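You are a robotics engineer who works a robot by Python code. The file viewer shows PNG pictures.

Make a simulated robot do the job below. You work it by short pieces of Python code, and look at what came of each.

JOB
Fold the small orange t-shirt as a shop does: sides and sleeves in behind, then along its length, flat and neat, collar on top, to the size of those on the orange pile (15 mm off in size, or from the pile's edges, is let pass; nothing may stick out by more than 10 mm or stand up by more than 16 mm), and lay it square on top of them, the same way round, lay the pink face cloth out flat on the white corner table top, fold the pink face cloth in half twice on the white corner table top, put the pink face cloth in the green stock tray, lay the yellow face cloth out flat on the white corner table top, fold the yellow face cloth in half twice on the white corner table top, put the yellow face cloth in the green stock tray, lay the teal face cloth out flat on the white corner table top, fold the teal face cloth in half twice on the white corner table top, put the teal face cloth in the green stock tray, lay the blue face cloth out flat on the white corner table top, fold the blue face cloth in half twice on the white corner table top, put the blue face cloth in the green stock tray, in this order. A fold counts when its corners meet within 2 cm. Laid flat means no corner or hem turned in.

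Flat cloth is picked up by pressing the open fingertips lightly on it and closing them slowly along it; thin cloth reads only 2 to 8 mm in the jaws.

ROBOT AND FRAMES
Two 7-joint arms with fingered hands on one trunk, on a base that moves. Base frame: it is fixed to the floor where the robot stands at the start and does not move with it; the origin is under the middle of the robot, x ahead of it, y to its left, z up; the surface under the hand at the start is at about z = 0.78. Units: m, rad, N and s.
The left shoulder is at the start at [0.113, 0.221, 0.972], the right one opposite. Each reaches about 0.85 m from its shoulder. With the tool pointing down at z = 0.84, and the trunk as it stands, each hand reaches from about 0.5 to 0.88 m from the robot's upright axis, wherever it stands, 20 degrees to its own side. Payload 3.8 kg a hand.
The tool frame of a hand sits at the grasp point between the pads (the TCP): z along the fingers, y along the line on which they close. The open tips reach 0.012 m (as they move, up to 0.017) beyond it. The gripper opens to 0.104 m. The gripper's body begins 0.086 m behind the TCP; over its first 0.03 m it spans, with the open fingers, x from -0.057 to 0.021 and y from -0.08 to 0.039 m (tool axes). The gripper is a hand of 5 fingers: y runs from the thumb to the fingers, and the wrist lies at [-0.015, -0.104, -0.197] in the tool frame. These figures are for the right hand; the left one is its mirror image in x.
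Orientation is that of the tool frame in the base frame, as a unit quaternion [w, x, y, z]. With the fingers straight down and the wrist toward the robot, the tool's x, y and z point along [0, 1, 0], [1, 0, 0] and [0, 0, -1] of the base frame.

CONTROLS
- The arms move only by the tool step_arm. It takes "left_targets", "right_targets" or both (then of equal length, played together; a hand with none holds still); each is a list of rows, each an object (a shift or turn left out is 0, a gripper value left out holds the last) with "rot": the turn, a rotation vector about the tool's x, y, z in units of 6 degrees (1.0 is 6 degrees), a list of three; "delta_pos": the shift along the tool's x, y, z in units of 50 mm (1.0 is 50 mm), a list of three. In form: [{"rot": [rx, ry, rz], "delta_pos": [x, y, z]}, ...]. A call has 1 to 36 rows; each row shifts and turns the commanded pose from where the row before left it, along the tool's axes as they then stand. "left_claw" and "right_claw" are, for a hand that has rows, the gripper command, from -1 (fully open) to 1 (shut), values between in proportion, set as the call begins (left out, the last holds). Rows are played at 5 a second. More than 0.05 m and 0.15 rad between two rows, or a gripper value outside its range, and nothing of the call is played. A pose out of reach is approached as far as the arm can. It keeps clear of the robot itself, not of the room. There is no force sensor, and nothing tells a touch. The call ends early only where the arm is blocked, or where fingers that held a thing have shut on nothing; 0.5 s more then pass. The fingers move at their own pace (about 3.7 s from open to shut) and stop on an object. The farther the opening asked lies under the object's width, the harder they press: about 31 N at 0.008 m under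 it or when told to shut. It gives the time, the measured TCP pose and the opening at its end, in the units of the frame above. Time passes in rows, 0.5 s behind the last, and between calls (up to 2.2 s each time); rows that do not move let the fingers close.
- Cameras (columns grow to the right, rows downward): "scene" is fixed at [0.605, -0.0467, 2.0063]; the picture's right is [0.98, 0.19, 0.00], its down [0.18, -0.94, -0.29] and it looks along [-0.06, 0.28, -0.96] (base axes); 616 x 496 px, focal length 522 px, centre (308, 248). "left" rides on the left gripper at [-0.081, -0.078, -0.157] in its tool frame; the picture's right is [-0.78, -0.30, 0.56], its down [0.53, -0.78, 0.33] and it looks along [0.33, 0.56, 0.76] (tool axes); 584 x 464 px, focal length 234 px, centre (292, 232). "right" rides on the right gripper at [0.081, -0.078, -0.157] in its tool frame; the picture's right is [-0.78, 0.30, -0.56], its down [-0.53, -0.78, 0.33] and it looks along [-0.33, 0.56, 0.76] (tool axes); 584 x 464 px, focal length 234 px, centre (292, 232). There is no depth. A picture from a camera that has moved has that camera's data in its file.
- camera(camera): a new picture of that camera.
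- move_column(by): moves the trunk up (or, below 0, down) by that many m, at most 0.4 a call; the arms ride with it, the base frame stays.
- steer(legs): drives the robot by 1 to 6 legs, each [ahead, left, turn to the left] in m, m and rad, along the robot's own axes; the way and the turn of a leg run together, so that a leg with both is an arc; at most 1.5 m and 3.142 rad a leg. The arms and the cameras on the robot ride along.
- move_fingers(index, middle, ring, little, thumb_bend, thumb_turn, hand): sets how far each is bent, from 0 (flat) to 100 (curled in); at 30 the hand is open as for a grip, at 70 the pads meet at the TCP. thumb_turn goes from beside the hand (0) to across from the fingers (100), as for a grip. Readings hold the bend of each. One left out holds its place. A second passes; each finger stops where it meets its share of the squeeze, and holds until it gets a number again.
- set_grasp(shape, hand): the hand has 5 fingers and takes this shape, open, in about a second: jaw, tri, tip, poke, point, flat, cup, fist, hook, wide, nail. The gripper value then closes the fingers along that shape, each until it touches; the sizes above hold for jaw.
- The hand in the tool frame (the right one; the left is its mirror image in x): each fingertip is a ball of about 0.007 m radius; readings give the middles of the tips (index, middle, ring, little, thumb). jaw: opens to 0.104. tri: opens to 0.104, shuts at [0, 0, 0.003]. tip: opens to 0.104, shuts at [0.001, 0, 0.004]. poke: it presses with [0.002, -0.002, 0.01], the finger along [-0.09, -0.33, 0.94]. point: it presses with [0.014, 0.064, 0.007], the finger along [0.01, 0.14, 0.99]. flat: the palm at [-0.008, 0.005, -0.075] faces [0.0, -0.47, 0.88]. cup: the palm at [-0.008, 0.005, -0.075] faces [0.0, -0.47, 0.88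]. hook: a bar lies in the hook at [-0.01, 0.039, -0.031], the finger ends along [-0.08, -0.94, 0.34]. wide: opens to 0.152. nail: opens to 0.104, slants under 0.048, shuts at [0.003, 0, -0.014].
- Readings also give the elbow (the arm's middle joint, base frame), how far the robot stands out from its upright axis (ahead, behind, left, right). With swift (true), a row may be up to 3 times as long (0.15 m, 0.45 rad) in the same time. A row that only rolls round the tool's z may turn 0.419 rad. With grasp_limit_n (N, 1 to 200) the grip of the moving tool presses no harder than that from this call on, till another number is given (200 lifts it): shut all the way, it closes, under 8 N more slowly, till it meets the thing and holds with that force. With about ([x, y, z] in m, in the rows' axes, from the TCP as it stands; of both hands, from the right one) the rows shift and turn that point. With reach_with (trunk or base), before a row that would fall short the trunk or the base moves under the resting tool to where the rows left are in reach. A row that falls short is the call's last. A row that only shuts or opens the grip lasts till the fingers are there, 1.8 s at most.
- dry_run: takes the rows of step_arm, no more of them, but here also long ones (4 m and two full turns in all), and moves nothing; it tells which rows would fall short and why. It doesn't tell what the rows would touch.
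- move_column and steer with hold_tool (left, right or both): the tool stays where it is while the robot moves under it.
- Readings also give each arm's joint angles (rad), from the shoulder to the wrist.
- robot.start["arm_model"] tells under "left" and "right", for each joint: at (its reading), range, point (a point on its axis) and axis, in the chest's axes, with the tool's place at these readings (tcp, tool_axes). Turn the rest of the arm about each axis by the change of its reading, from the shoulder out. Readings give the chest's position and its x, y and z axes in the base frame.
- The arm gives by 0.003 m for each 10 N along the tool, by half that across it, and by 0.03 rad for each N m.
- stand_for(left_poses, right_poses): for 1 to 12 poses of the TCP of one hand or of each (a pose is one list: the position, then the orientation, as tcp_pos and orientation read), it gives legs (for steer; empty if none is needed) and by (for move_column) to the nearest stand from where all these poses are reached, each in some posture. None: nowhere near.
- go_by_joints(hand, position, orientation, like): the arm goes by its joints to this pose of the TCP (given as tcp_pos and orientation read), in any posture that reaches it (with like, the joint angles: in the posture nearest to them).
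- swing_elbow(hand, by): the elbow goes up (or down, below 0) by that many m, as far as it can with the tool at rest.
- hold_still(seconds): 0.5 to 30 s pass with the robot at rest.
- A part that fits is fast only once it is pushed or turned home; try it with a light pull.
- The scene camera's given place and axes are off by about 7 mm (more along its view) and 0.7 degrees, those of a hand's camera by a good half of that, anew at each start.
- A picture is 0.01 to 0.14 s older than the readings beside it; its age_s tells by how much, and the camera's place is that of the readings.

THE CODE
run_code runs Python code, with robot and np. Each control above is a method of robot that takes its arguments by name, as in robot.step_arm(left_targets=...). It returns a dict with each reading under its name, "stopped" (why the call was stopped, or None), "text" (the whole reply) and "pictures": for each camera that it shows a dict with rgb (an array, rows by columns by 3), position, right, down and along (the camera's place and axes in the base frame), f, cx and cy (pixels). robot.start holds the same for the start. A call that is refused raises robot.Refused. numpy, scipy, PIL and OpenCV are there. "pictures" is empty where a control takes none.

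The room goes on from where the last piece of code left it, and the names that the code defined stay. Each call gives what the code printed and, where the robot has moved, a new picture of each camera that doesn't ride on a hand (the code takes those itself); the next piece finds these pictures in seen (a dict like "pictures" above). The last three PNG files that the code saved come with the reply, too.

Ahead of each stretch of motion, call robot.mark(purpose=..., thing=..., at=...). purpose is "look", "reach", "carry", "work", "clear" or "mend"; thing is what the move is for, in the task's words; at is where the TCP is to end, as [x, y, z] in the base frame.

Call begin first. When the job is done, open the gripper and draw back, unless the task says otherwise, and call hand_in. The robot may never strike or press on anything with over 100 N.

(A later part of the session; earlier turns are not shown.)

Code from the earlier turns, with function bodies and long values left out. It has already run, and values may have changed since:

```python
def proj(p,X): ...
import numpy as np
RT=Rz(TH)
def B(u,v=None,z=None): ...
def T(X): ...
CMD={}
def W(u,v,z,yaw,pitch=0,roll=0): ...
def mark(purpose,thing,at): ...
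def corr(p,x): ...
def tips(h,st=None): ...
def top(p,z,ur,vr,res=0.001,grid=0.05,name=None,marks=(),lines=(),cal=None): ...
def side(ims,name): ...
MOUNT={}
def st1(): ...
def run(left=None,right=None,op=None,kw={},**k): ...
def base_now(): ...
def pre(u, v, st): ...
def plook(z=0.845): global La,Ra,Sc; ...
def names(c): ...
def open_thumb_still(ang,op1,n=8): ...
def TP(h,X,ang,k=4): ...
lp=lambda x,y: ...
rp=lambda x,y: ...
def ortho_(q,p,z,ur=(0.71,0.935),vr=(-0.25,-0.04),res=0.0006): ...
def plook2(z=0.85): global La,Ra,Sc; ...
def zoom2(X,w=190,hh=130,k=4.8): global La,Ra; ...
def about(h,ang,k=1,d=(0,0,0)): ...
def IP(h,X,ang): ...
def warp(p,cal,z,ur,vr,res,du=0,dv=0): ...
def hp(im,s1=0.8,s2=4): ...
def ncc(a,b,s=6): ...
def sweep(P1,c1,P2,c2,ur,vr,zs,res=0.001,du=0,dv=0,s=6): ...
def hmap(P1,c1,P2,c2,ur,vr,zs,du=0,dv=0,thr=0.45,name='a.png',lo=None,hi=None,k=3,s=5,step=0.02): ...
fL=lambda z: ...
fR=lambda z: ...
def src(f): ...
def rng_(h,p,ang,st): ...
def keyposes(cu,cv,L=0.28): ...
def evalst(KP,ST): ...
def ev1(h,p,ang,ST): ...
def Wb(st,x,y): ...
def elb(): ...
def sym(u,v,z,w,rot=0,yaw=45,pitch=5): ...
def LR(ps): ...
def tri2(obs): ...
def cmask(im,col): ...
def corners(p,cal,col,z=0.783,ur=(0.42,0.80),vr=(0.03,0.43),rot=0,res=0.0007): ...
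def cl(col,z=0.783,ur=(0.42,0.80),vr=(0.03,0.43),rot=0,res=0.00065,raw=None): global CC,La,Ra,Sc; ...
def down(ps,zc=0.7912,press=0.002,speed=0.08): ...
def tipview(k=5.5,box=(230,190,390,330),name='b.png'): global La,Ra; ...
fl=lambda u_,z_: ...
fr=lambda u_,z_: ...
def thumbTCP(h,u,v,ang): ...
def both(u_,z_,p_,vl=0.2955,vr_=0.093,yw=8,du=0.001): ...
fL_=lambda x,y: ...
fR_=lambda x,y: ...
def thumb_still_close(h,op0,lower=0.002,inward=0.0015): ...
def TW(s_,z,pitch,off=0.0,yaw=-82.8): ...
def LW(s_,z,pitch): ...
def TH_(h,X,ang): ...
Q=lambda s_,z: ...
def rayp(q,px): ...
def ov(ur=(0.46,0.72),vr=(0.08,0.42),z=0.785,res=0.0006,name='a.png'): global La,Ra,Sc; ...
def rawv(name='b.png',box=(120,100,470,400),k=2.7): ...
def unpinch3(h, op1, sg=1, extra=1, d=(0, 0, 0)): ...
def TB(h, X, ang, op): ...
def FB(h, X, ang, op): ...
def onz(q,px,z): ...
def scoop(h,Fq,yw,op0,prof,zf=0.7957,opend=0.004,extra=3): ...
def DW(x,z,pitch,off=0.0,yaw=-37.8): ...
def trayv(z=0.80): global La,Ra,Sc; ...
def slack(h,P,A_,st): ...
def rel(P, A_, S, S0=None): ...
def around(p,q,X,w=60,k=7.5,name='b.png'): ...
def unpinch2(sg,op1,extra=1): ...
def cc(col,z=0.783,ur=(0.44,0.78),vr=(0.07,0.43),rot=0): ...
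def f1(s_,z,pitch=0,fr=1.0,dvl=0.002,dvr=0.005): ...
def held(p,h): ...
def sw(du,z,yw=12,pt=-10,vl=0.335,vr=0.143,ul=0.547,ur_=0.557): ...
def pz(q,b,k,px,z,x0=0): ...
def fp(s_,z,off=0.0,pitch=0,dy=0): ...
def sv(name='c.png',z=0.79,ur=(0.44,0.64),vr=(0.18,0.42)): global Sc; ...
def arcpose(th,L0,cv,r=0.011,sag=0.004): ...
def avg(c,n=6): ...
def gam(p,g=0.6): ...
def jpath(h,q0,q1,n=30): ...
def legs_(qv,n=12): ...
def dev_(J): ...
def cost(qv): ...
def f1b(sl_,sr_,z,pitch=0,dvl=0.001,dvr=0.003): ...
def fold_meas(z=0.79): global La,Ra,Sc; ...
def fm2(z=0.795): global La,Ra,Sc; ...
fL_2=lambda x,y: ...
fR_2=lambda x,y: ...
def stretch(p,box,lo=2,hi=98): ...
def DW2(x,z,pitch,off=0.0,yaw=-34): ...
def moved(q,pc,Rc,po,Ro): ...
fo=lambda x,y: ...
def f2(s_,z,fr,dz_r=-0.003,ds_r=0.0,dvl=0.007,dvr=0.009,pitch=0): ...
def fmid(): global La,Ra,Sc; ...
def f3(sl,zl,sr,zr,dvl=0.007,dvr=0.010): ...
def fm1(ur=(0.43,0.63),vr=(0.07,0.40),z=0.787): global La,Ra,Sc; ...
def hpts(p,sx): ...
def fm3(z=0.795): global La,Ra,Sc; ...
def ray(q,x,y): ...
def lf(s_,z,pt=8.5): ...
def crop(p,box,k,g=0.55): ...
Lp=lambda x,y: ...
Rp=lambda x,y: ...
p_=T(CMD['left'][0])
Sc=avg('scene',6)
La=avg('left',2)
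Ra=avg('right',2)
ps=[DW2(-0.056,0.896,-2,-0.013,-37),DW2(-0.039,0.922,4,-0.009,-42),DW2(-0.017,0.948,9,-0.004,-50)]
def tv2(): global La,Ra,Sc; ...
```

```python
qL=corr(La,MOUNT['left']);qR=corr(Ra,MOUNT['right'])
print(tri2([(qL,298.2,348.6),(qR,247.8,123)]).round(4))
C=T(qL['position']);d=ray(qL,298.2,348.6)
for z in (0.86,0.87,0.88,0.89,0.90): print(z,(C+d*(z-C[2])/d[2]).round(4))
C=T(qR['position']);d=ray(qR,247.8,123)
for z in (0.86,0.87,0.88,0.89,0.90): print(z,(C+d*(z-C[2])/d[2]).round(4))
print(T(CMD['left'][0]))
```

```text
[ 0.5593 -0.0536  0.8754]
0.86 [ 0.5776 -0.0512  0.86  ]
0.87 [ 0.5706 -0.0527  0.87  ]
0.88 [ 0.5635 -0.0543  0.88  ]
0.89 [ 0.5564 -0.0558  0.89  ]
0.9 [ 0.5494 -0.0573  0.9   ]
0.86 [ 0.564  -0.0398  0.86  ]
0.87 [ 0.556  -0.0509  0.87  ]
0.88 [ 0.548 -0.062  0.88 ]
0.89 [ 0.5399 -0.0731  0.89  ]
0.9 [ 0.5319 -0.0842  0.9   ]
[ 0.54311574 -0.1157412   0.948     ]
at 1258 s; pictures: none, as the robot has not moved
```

```python
ps=[W(0.547,-0.105,0.936,-55,5,0),W(0.544,-0.099,0.921,-56,1,0),W(0.533,-0.090,0.898,-54,-5,0)]
mark('carry','blue face cloth',W(0.5045,-0.1046,0.868,-36,-9,0))
run(left=ps,speed=0.04);st1();elb()
tv2()
```

```text
l cz 0.8980 err [ 0.4 -1.   0. ] op 0.0 tipz [0.8921 0.8934 0.8946] b [68.0, 69.0, 72.0, 72.0, 67.0, 100.0] | r cz 1.0005 err [ 1.2 -0.4 -0.9] op 0.0411 tipz [0.9969 0.9969 0.9953] b [54.0, 54.0, 54.0, 55.0, 53.0, 100.0]
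l elbow [0.359 0.275 1.017] r elbow [ 0.099 -0.474  1.026]
at 1260 s; pictures: scene, b.png, a.png
```

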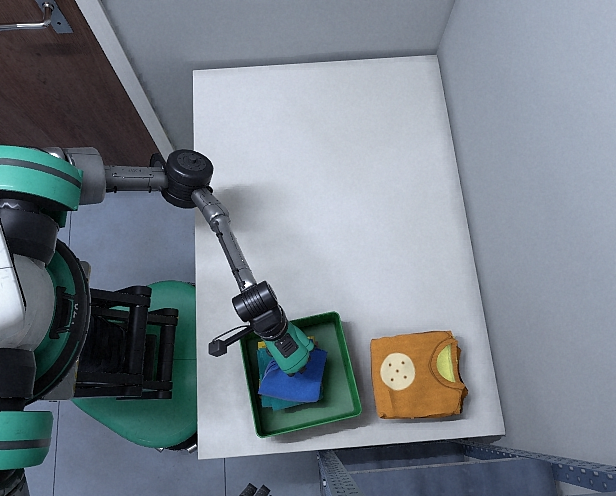

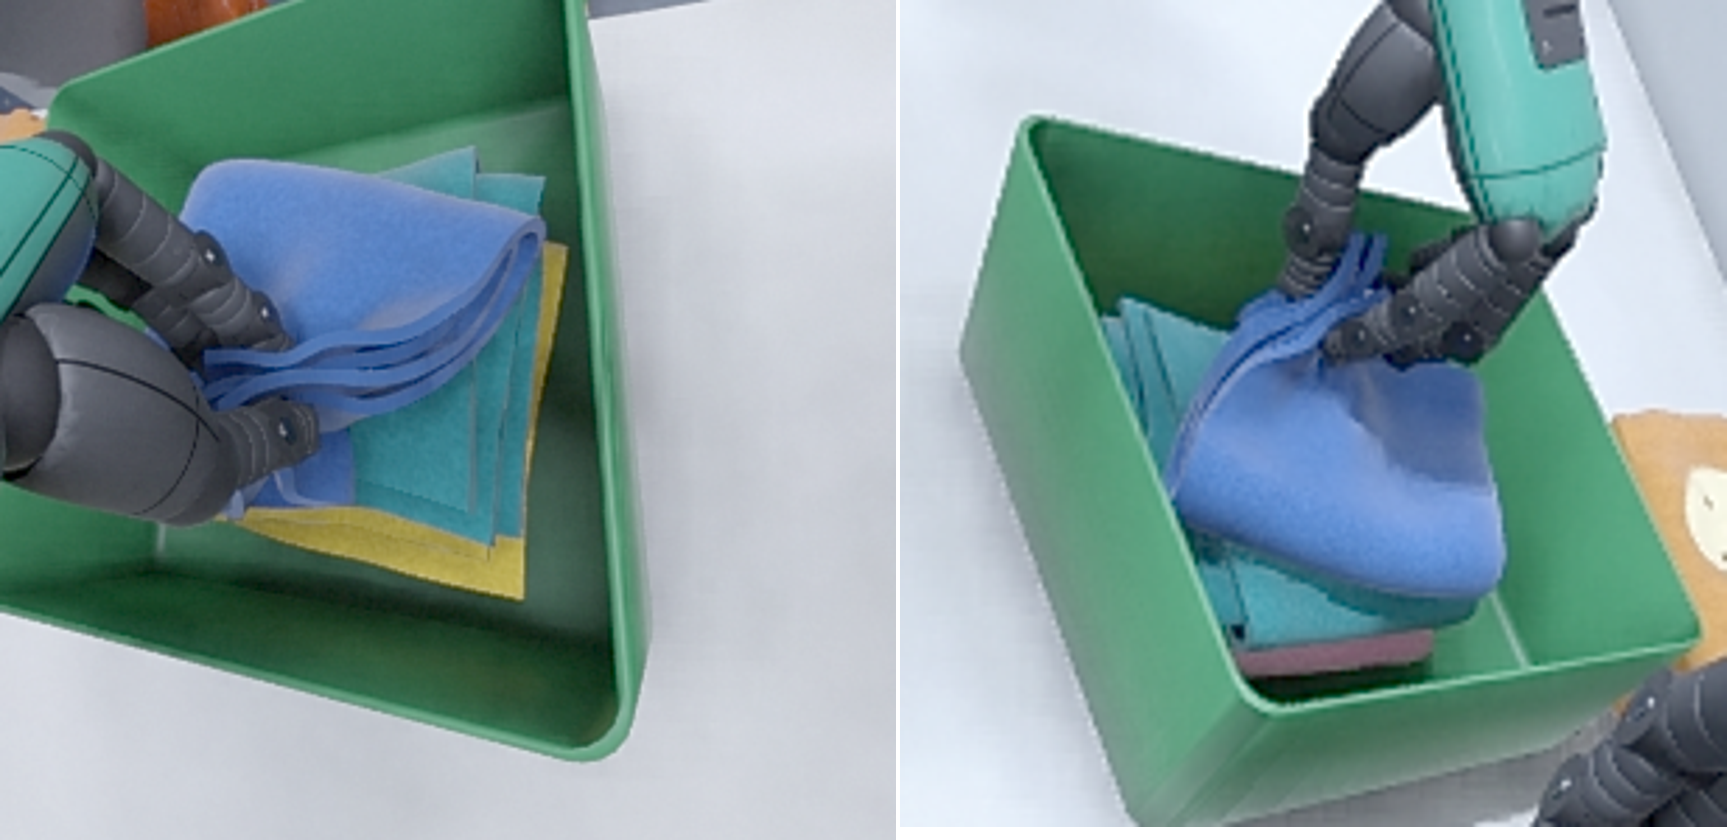

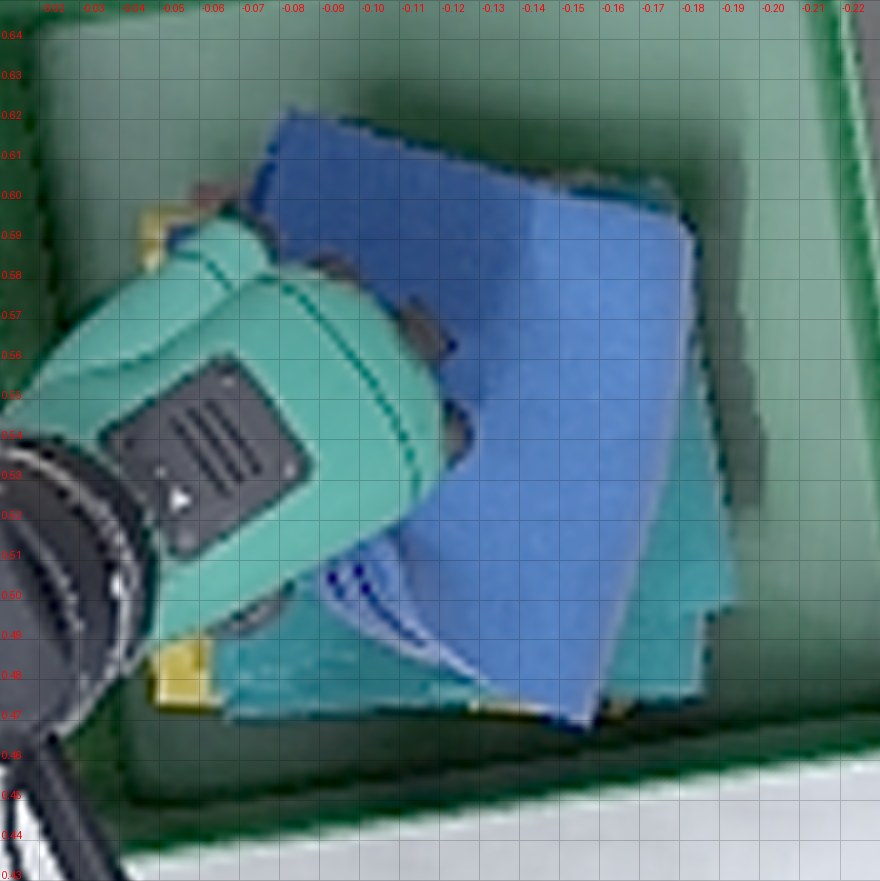

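```python
qL=corr(La,MOUNT['left']);C=T(qL['position']);print(C)
for nm,px in (('tip',(355,503)),('bend',(287,497)),('up',(278,475)),('L2',(240,512)),('edge',(352,435))):
    d=ray(qL,200+px[0]/2.8,130+px[1]/2.8);print(nm,[(C+d*(z-C[2])/d[2]).round(3).tolist() for z in (0.853,0.863)])
La=avg('left',5)
side([crop(La,(260,260,360,340),10,0.5),top(gam(La,0.55),0.856,(0.46,0.62),(-0.16,-0.02),res=0.0002,grid=0.01,cal=MOUNT['left'])],'c.png')
```

```text
[ 0.43011102 -0.08171481  1.06033189]
tip [[0.519, -0.061, 0.853], [0.515, -0.062, 0.863]]
bend [[0.545, -0.058, 0.853], [0.539, -0.059, 0.863]]
up [[0.55, -0.064, 0.853], [0.544, -0.065, 0.863]]
L2 [[0.563, -0.049, 0.853], [0.556, -0.05, 0.863]]
edge [[0.524, -0.082, 0.853], [0.519, -0.082, 0.863]]
at 1260 s; pictures: c.png
```

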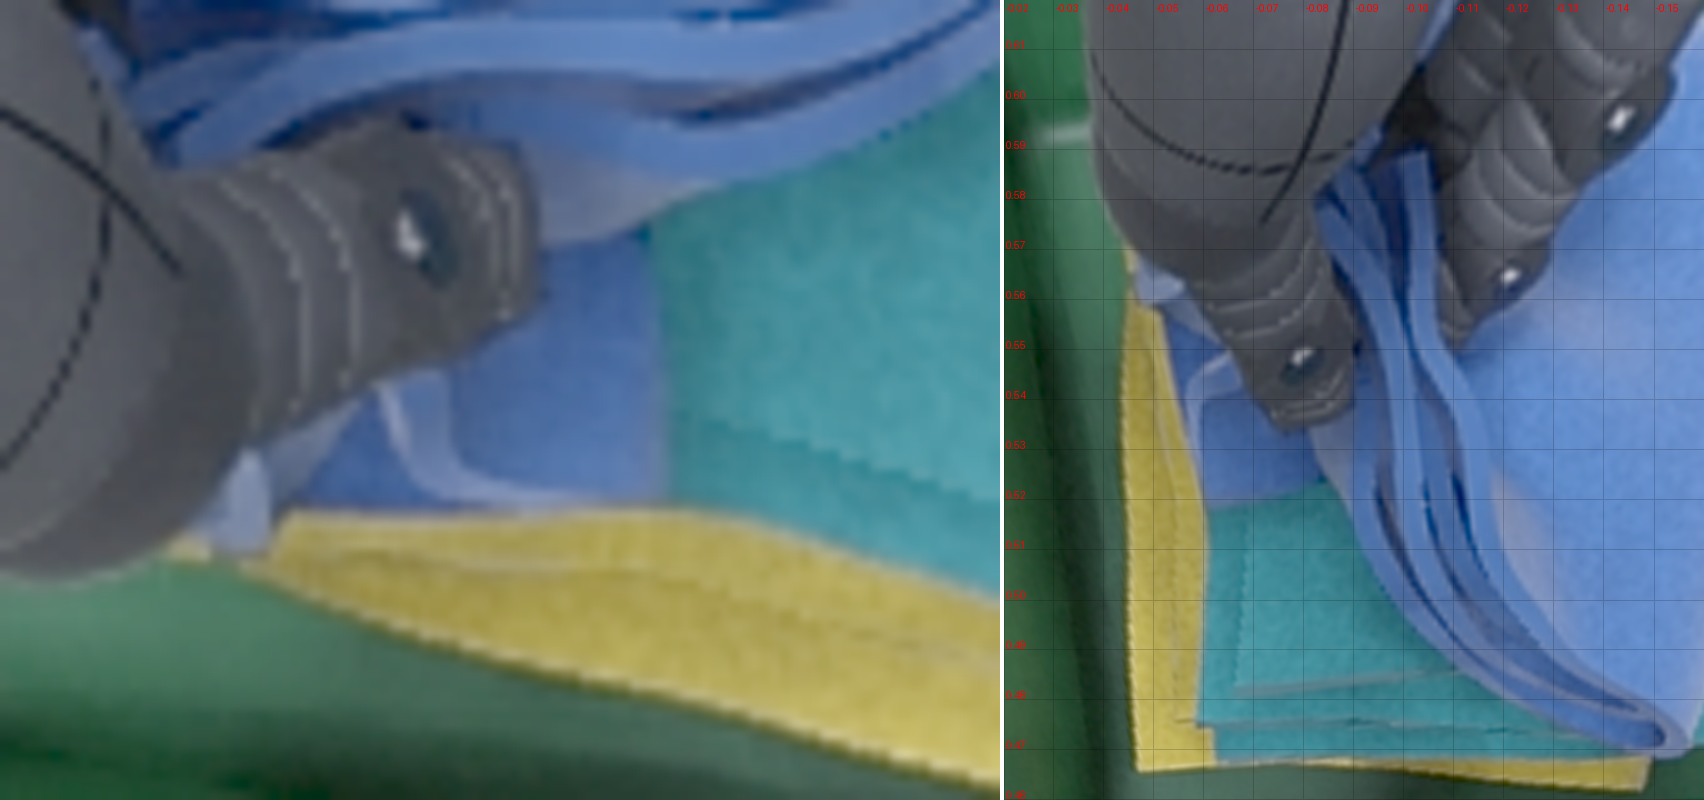

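```python
ps=[W(0.521,-0.091,0.886,-49,-7,0),W(0.509,-0.095,0.876,-42,-8,0),W(0.504,-0.097,0.869,-39,-9,0)]
run(left=ps,speed=0.035);st1();elb()
tv2()
```

```text
l cz 0.8690 err [ 1.  -1.1  0.7] op 0.0 tipz [0.8633 0.8646 0.867 ] b [68.0, 69.0, 72.0, 72.0, 67.0, 100.0] | r cz 1.0005 err [ 1.3 -0.3 -0.9] op 0.0411 tipz [0.9969 0.9969 0.9953] b [54.0, 54.0, 54.0, 55.0, 53.0, 100.0]
l elbow [0.352 0.261 1.003] r elbow [ 0.099 -0.474  1.026]
at 1263 s; pictures: scene, b.png, a.png
```

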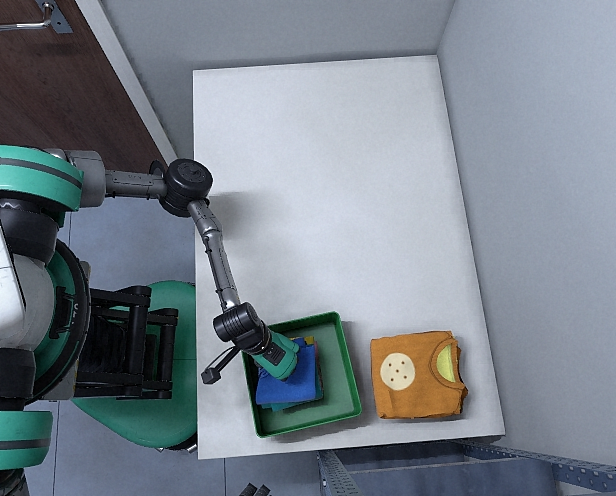

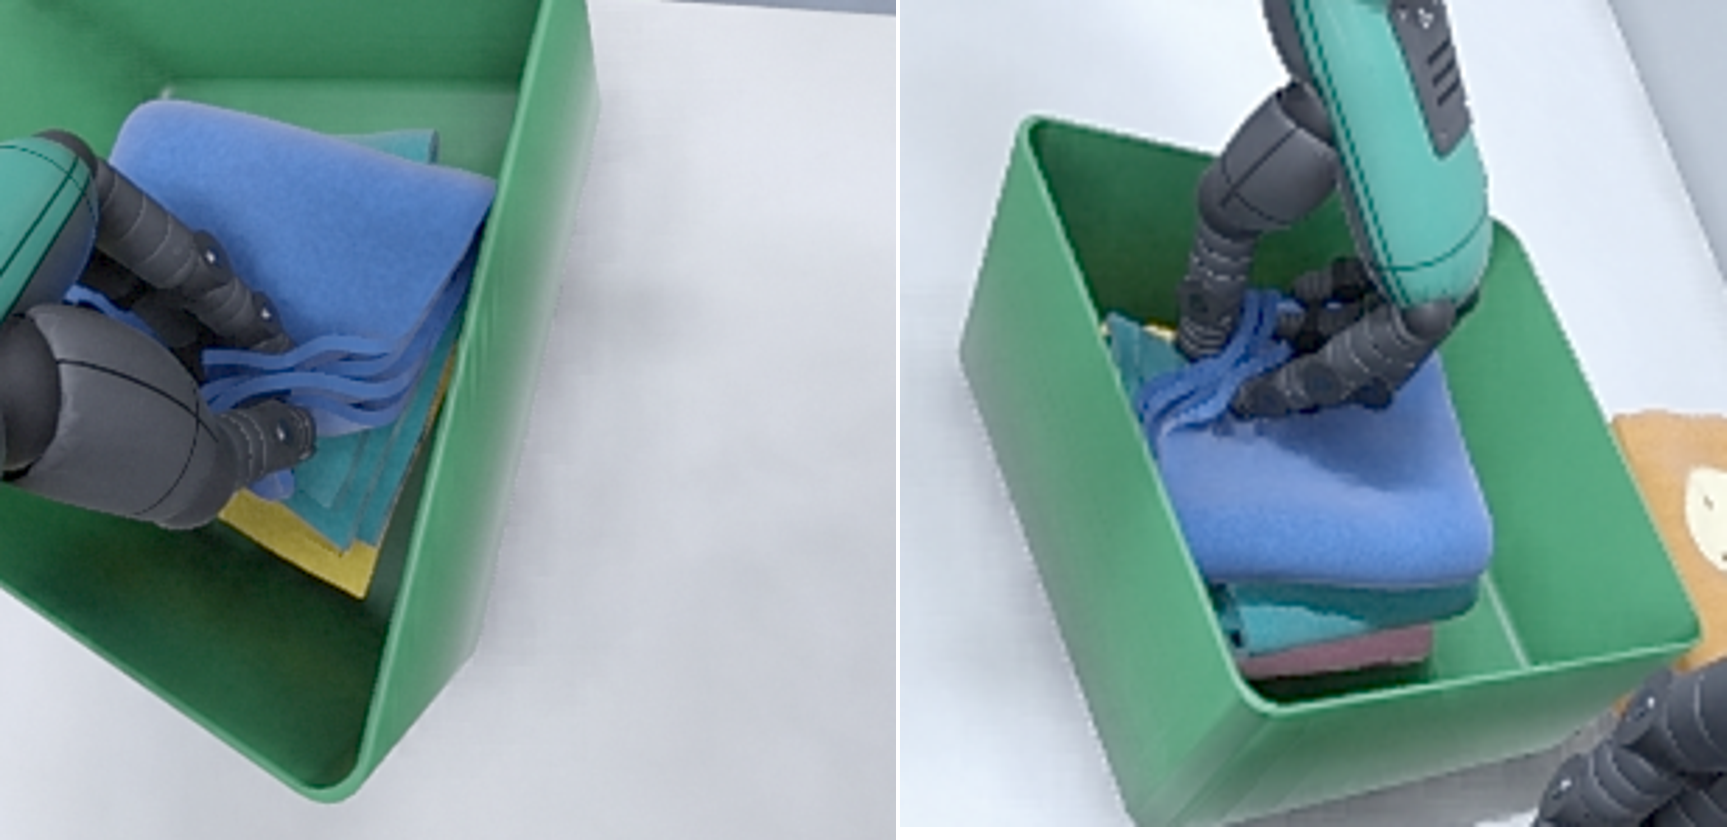

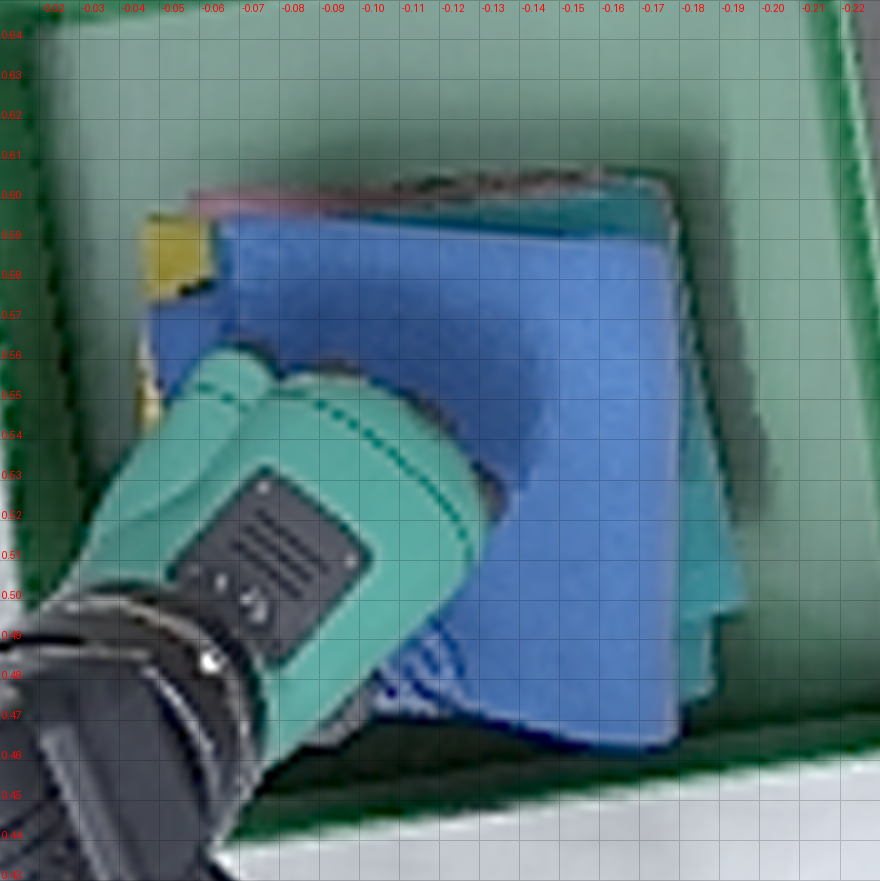

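```python
mark('clear','blue face cloth',W(0.50,-0.09,0.93,-39,-5,0))
unpinch3('left',0.028);st1()
print((tips('left')@RT).round(4).tolist())
tv2()
```

```text
l cz 0.8710 err [ 0.9 -0.9 -0.1] op 0.0295 tipz [0.8647 0.8637 0.8719] b [59.0, 59.0, 61.0, 60.0, 62.0, 100.0] | r cz 1.0005 err [ 1.1 -0.4 -0.9] op 0.0411 tipz [0.9969 0.9969 0.9953] b [54.0, 54.0, 54.0, 55.0, 53.0, 100.0]
[[0.5078, -0.1084, 0.8647], [0.5203, -0.0963, 0.8637], [0.5283, -0.0818, 0.8677], [0.5408, -0.0719, 0.8792], [0.4847, -0.0831, 0.8719]]
at 1264 s; pictures: scene, b.png, a.png
```

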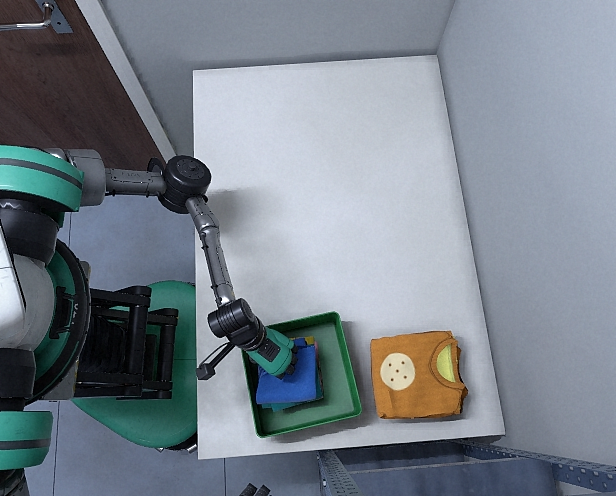

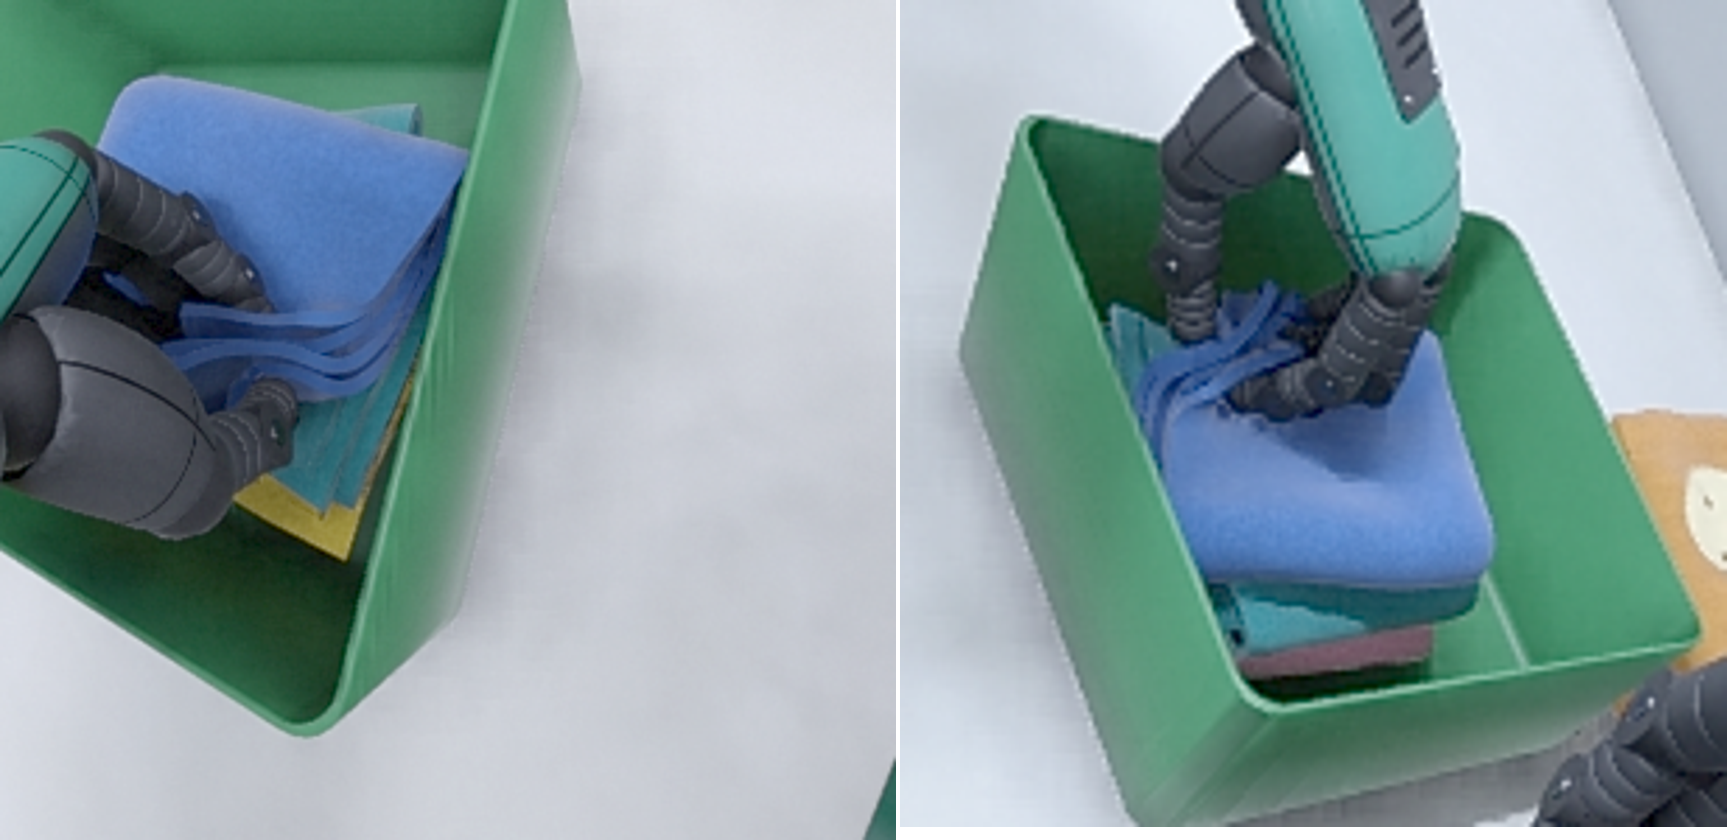

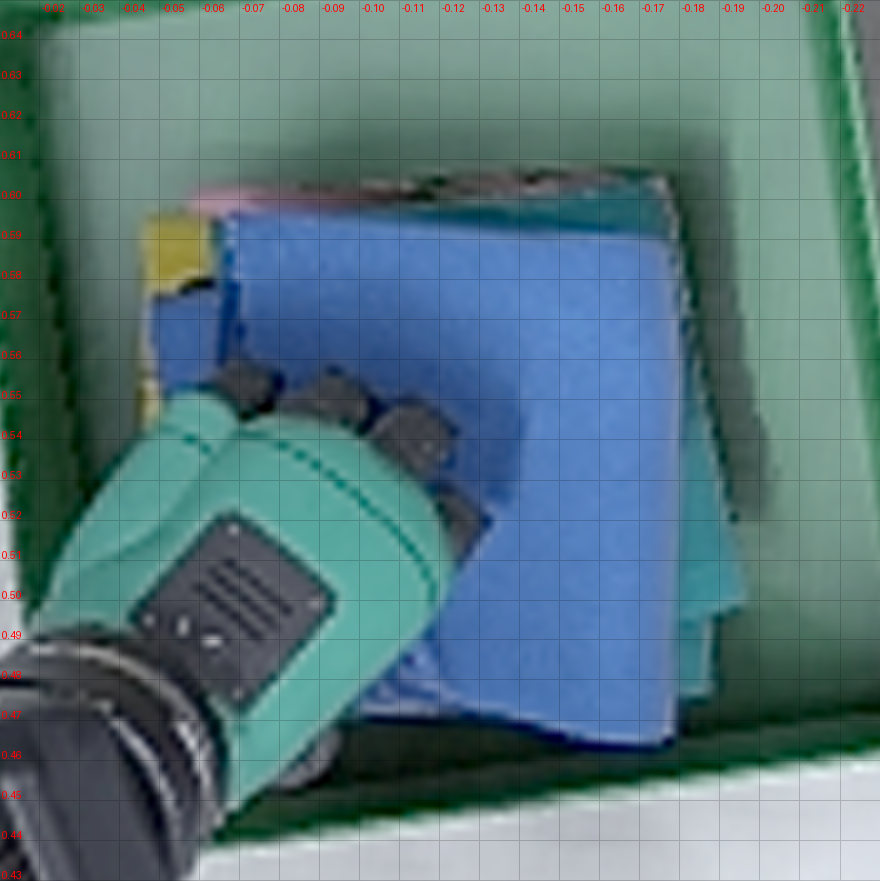

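```python
p_=T(CMD['left'][0]);dg=np.array([np.cos(np.radians(-39)),np.sin(np.radians(-39))])
def bk(s_,dz,pt=-9): q_=p_[:2]-dg*s_;return W(q_[0],q_[1],p_[2]+dz,-39,pt,0)
run(left=[bk(0.004,0.012),bk(0.016,0.025),bk(0.022,0.045,-6),bk(0.012,0.07,-2)],op={'left':0.038},speed=0.04);st1();elb()
tv2()
```

```text
l cz 0.9410 err [ 0.8 -1.2 -0.4] op 0.0369 tipz [0.9361 0.9355 0.9385] b [55.0, 56.0, 56.0, 55.0, 56.0, 100.0] | r cz 1.0005 err [ 1.2 -0.4 -0.9] op 0.0411 tipz [0.9969 0.9969 0.9953] b [54.0, 54.0, 54.0, 55.0, 53.0, 100.0]
l elbow [0.353 0.286 1.013] r elbow [ 0.099 -0.474  1.026]
at 1267 s; pictures: scene, b.png, a.png
```

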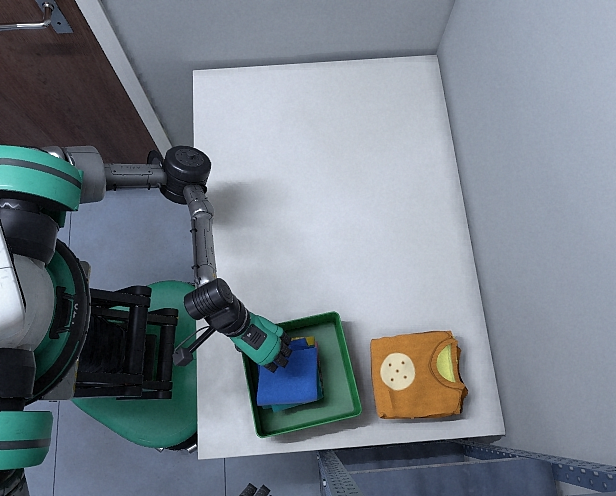

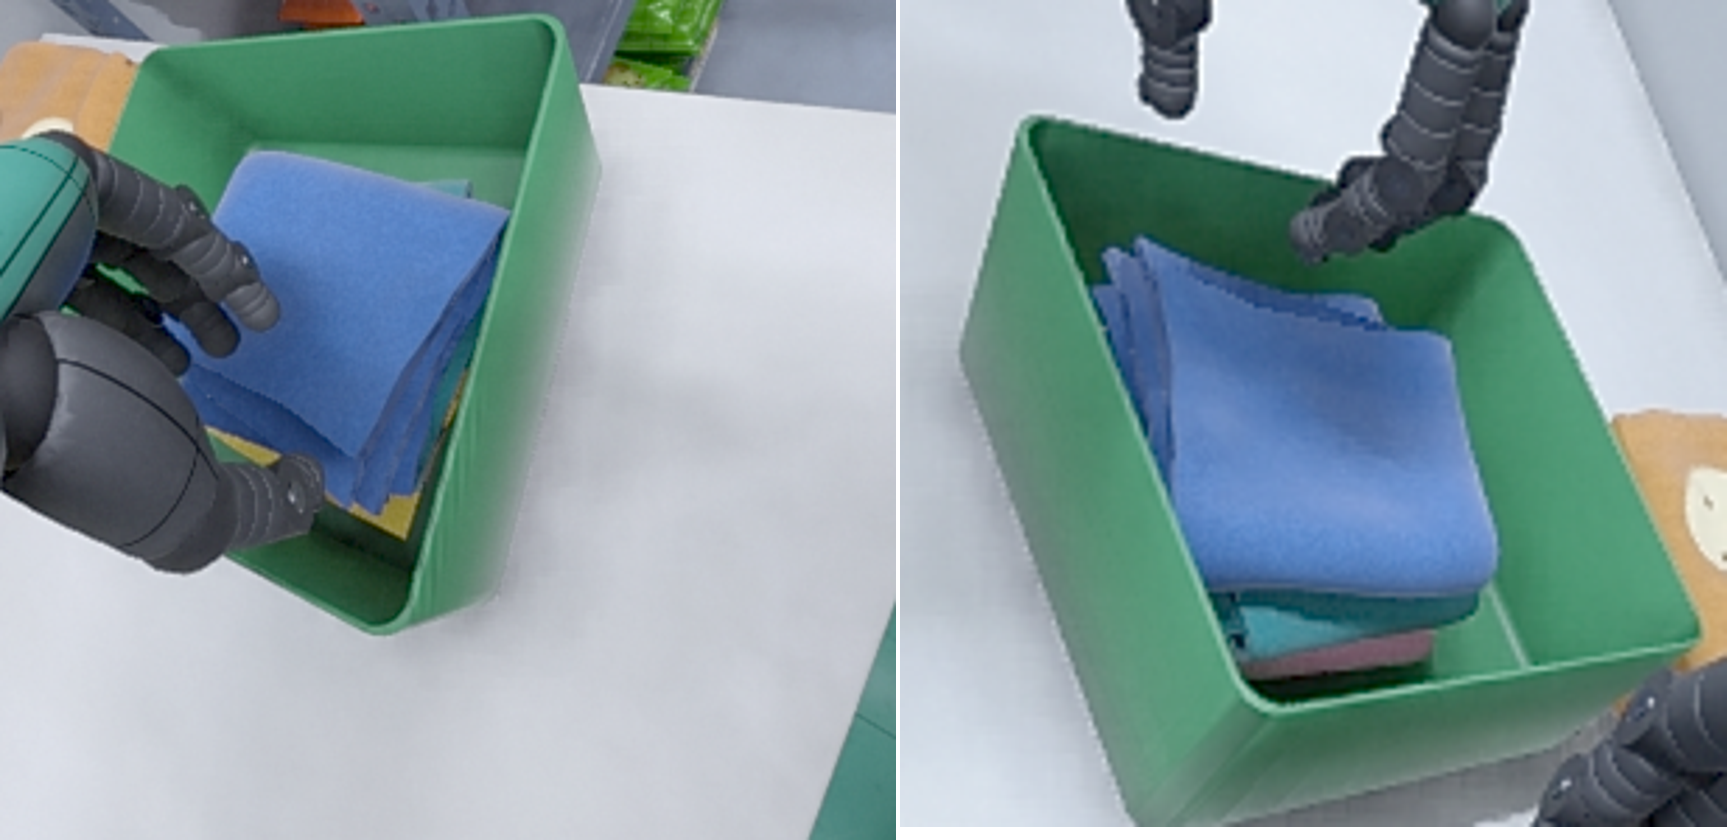

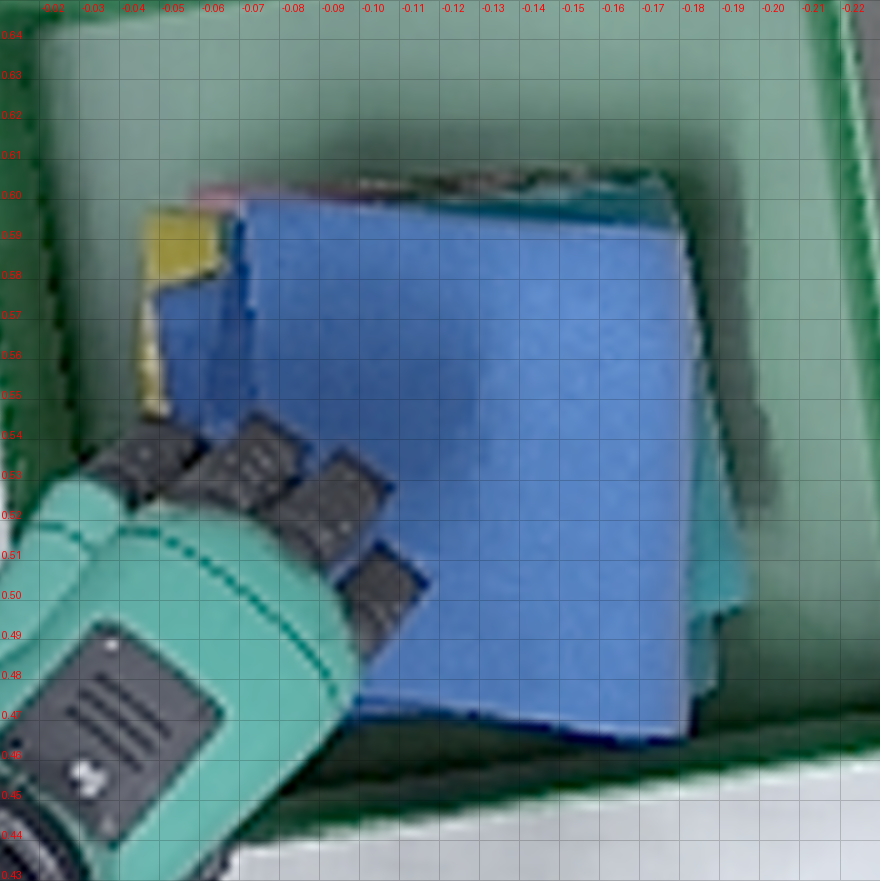

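```python
La=avg('left',8);Ra=avg('right',8)
bL=(305,275,365,335);bR=(180,100,230,150)
side([crop(La,bL,15,0.5),crop(Ra,bR,18,0.5)],'b.png')
LaT1,RaT1=La,Ra
```

```text
at 1267 s; pictures: b.png
```

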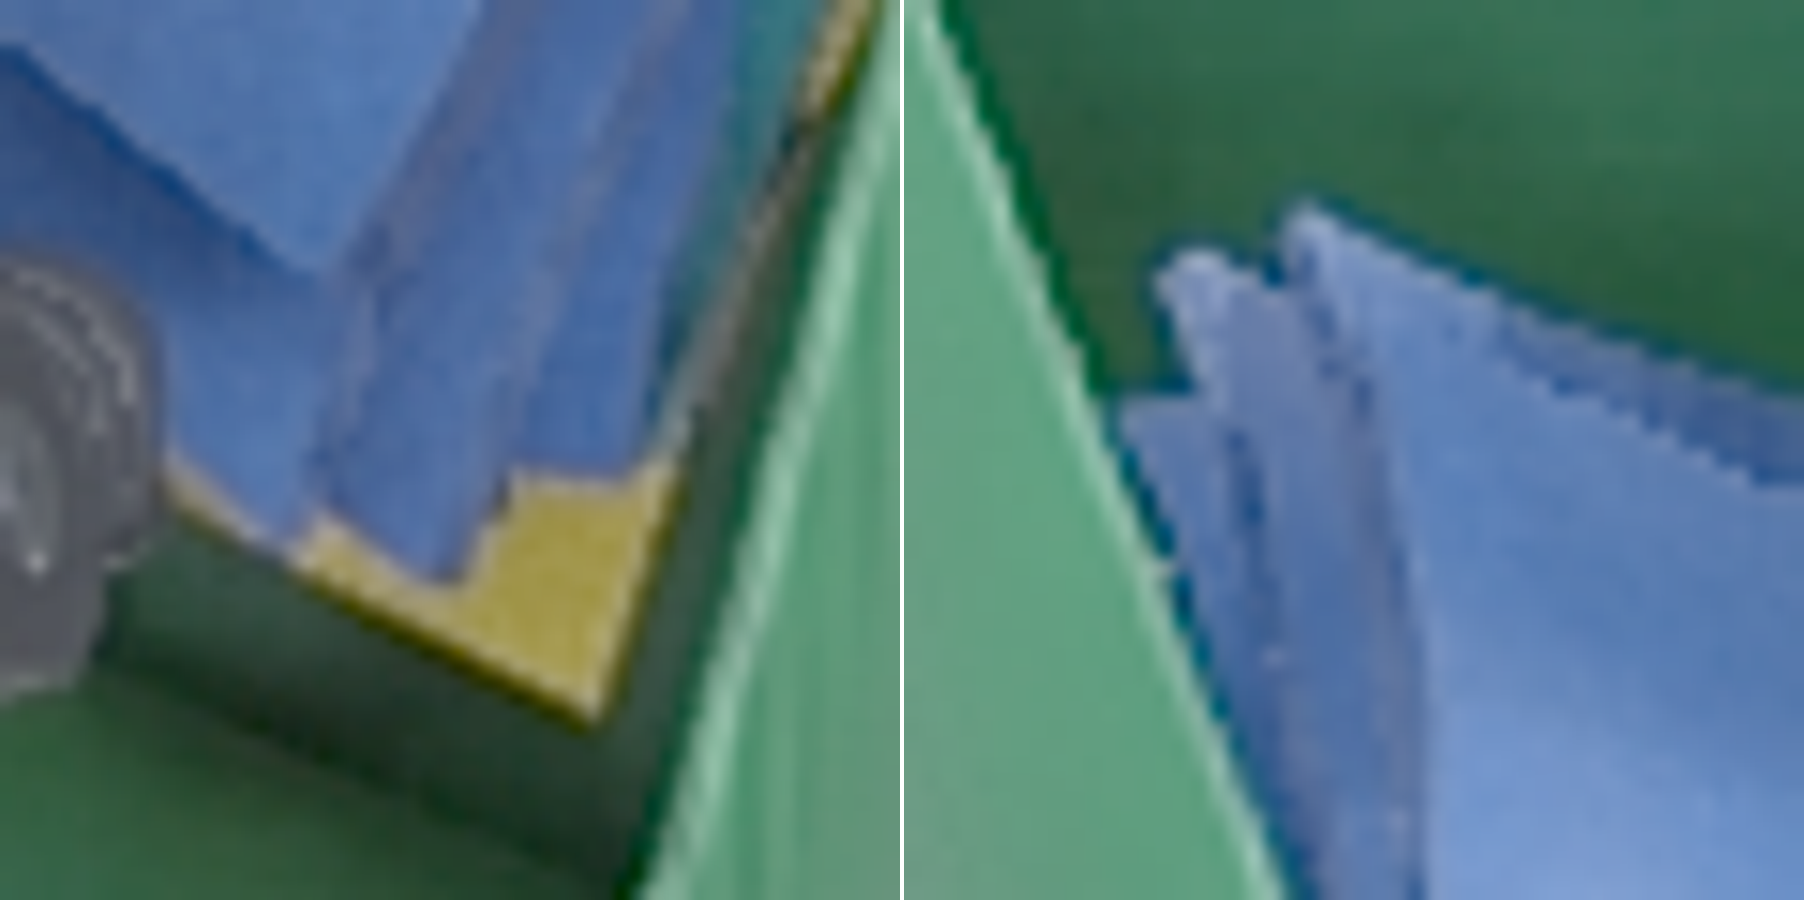

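```python
qL=corr(La,MOUNT['left']);qR=corr(Ra,MOUNT['right'])
Lp=lambda x,y:(qL,bL[0]+x/15,bL[1]+y/15);Rp=lambda x,y:(qR,bR[0]+(x-904)/18,bR[1]+y/18)
def resid(obs):
    X=tri2(obs);return X,[float(np.linalg.norm(np.cross(X-T(np.array(p['position'])),ray(p,x,y)))) for p,x,y in obs]
Pt={}
for nm,l_,r_ in(('L1',(635,478),(1122,408)),('L2',(450,588),(1175,268)),('L3',(285,548),(1298,215)),('L4',(335,290),(1345,320)),('L4b',(335,290),(1325,260))):
    X,e=resid([Lp(*l_),Rp(*r_)]);Pt[nm]=X;print(nm,X.round(4),np.round(e,4))
import itertools
for a_,b_ in itertools.combinations(Pt,2): print(a_,b_,round(float(np.linalg.norm(Pt[a_]-Pt[b_])),4),round(float(np.linalg.norm((Pt[a_]-Pt[b_])[:2])),4))
print(T(qL['position']),T(qR['position']))
```

```text
L1 [ 0.4605 -0.0654  0.8564] [0.0021 0.0021]
L2 [ 0.4663 -0.0537  0.8626] [0.0028 0.0028]
L3 [ 0.4752 -0.0519  0.8701] [0.0027 0.0027]
L4 [ 0.4749 -0.0696  0.8768] [0.0037 0.0037]
L4b [ 0.4715 -0.0704  0.8836] [0.0041 0.0041]
L1 L2 0.0145 0.0131
L1 L3 0.0243 0.02
L1 L4 0.0254 0.0151
L1 L4b 0.0297 0.0121
L2 L3 0.0118 0.0091
L2 L4 0.023 0.0181
L2 L4b 0.0273 0.0175
L3 L4 0.019 0.0178
L3 L4b 0.0233 0.0189
L4 L4b 0.0077 0.0036
[ 0.37829822 -0.09632712  1.09971184] [ 0.32922752 -0.36562872  1.15324017]
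at 1267 s; pictures: none, as the robot has not moved
```

```python
tg=W(0.50,0.005,0.935,-62,0,0)
mark('mend','blue face cloth',tg)
run(left=[W(0.49,-0.04,0.945,-48,-1,0),tg],speed=0.08);st1();elb()
Sc=avg('scene',8);La=avg('left',8);Ra=avg('right',8)
qL2=corr(La,MOUNT['left']);c2=proj(qL2,B(np.array([0.47,-0.06,0.867])));print(c2,T(qL2['position']))
bL2=(int(c2[0])-30,int(c2[1])-30,int(c2[0])+30,int(c2[1])+30);print(bL2)
side([crop(La,bL2,15,0.5),top(gam(Sc,0.6),0.867,(0.44,0.53),(-0.11,-0.02),res=0.0001,grid=0.01)],'b.png')
side([crop(La,(200,100,500,400),3,0.6),top(gam(Sc,0.6),0.865,(0.43,0.65),(-0.23,-0.01),res=0.00025,grid=0.01)],'a.png')
```

```text
l cz 0.9350 err [ 0.8 -1.  -0.8] op 0.0369 tipz [0.9308 0.9303 0.9309] b [55.0, 56.0, 56.0, 55.0, 56.0, 100.0] | r cz 1.0005 err [ 1.3 -0.3 -0.9] op 0.0411 tipz [0.9969 0.9969 0.9953] b [54.0, 54.0, 54.0, 55.0, 53.0, 100.0]
l elbow [0.316 0.378 1.025] r elbow [ 0.099 -0.474  1.026]
[359.49089089 220.96576323] [0.39317873 0.04021981 1.0898216 ]
(329, 190, 389, 250)
at 1269 s; pictures: scene, b.png, a.png
```

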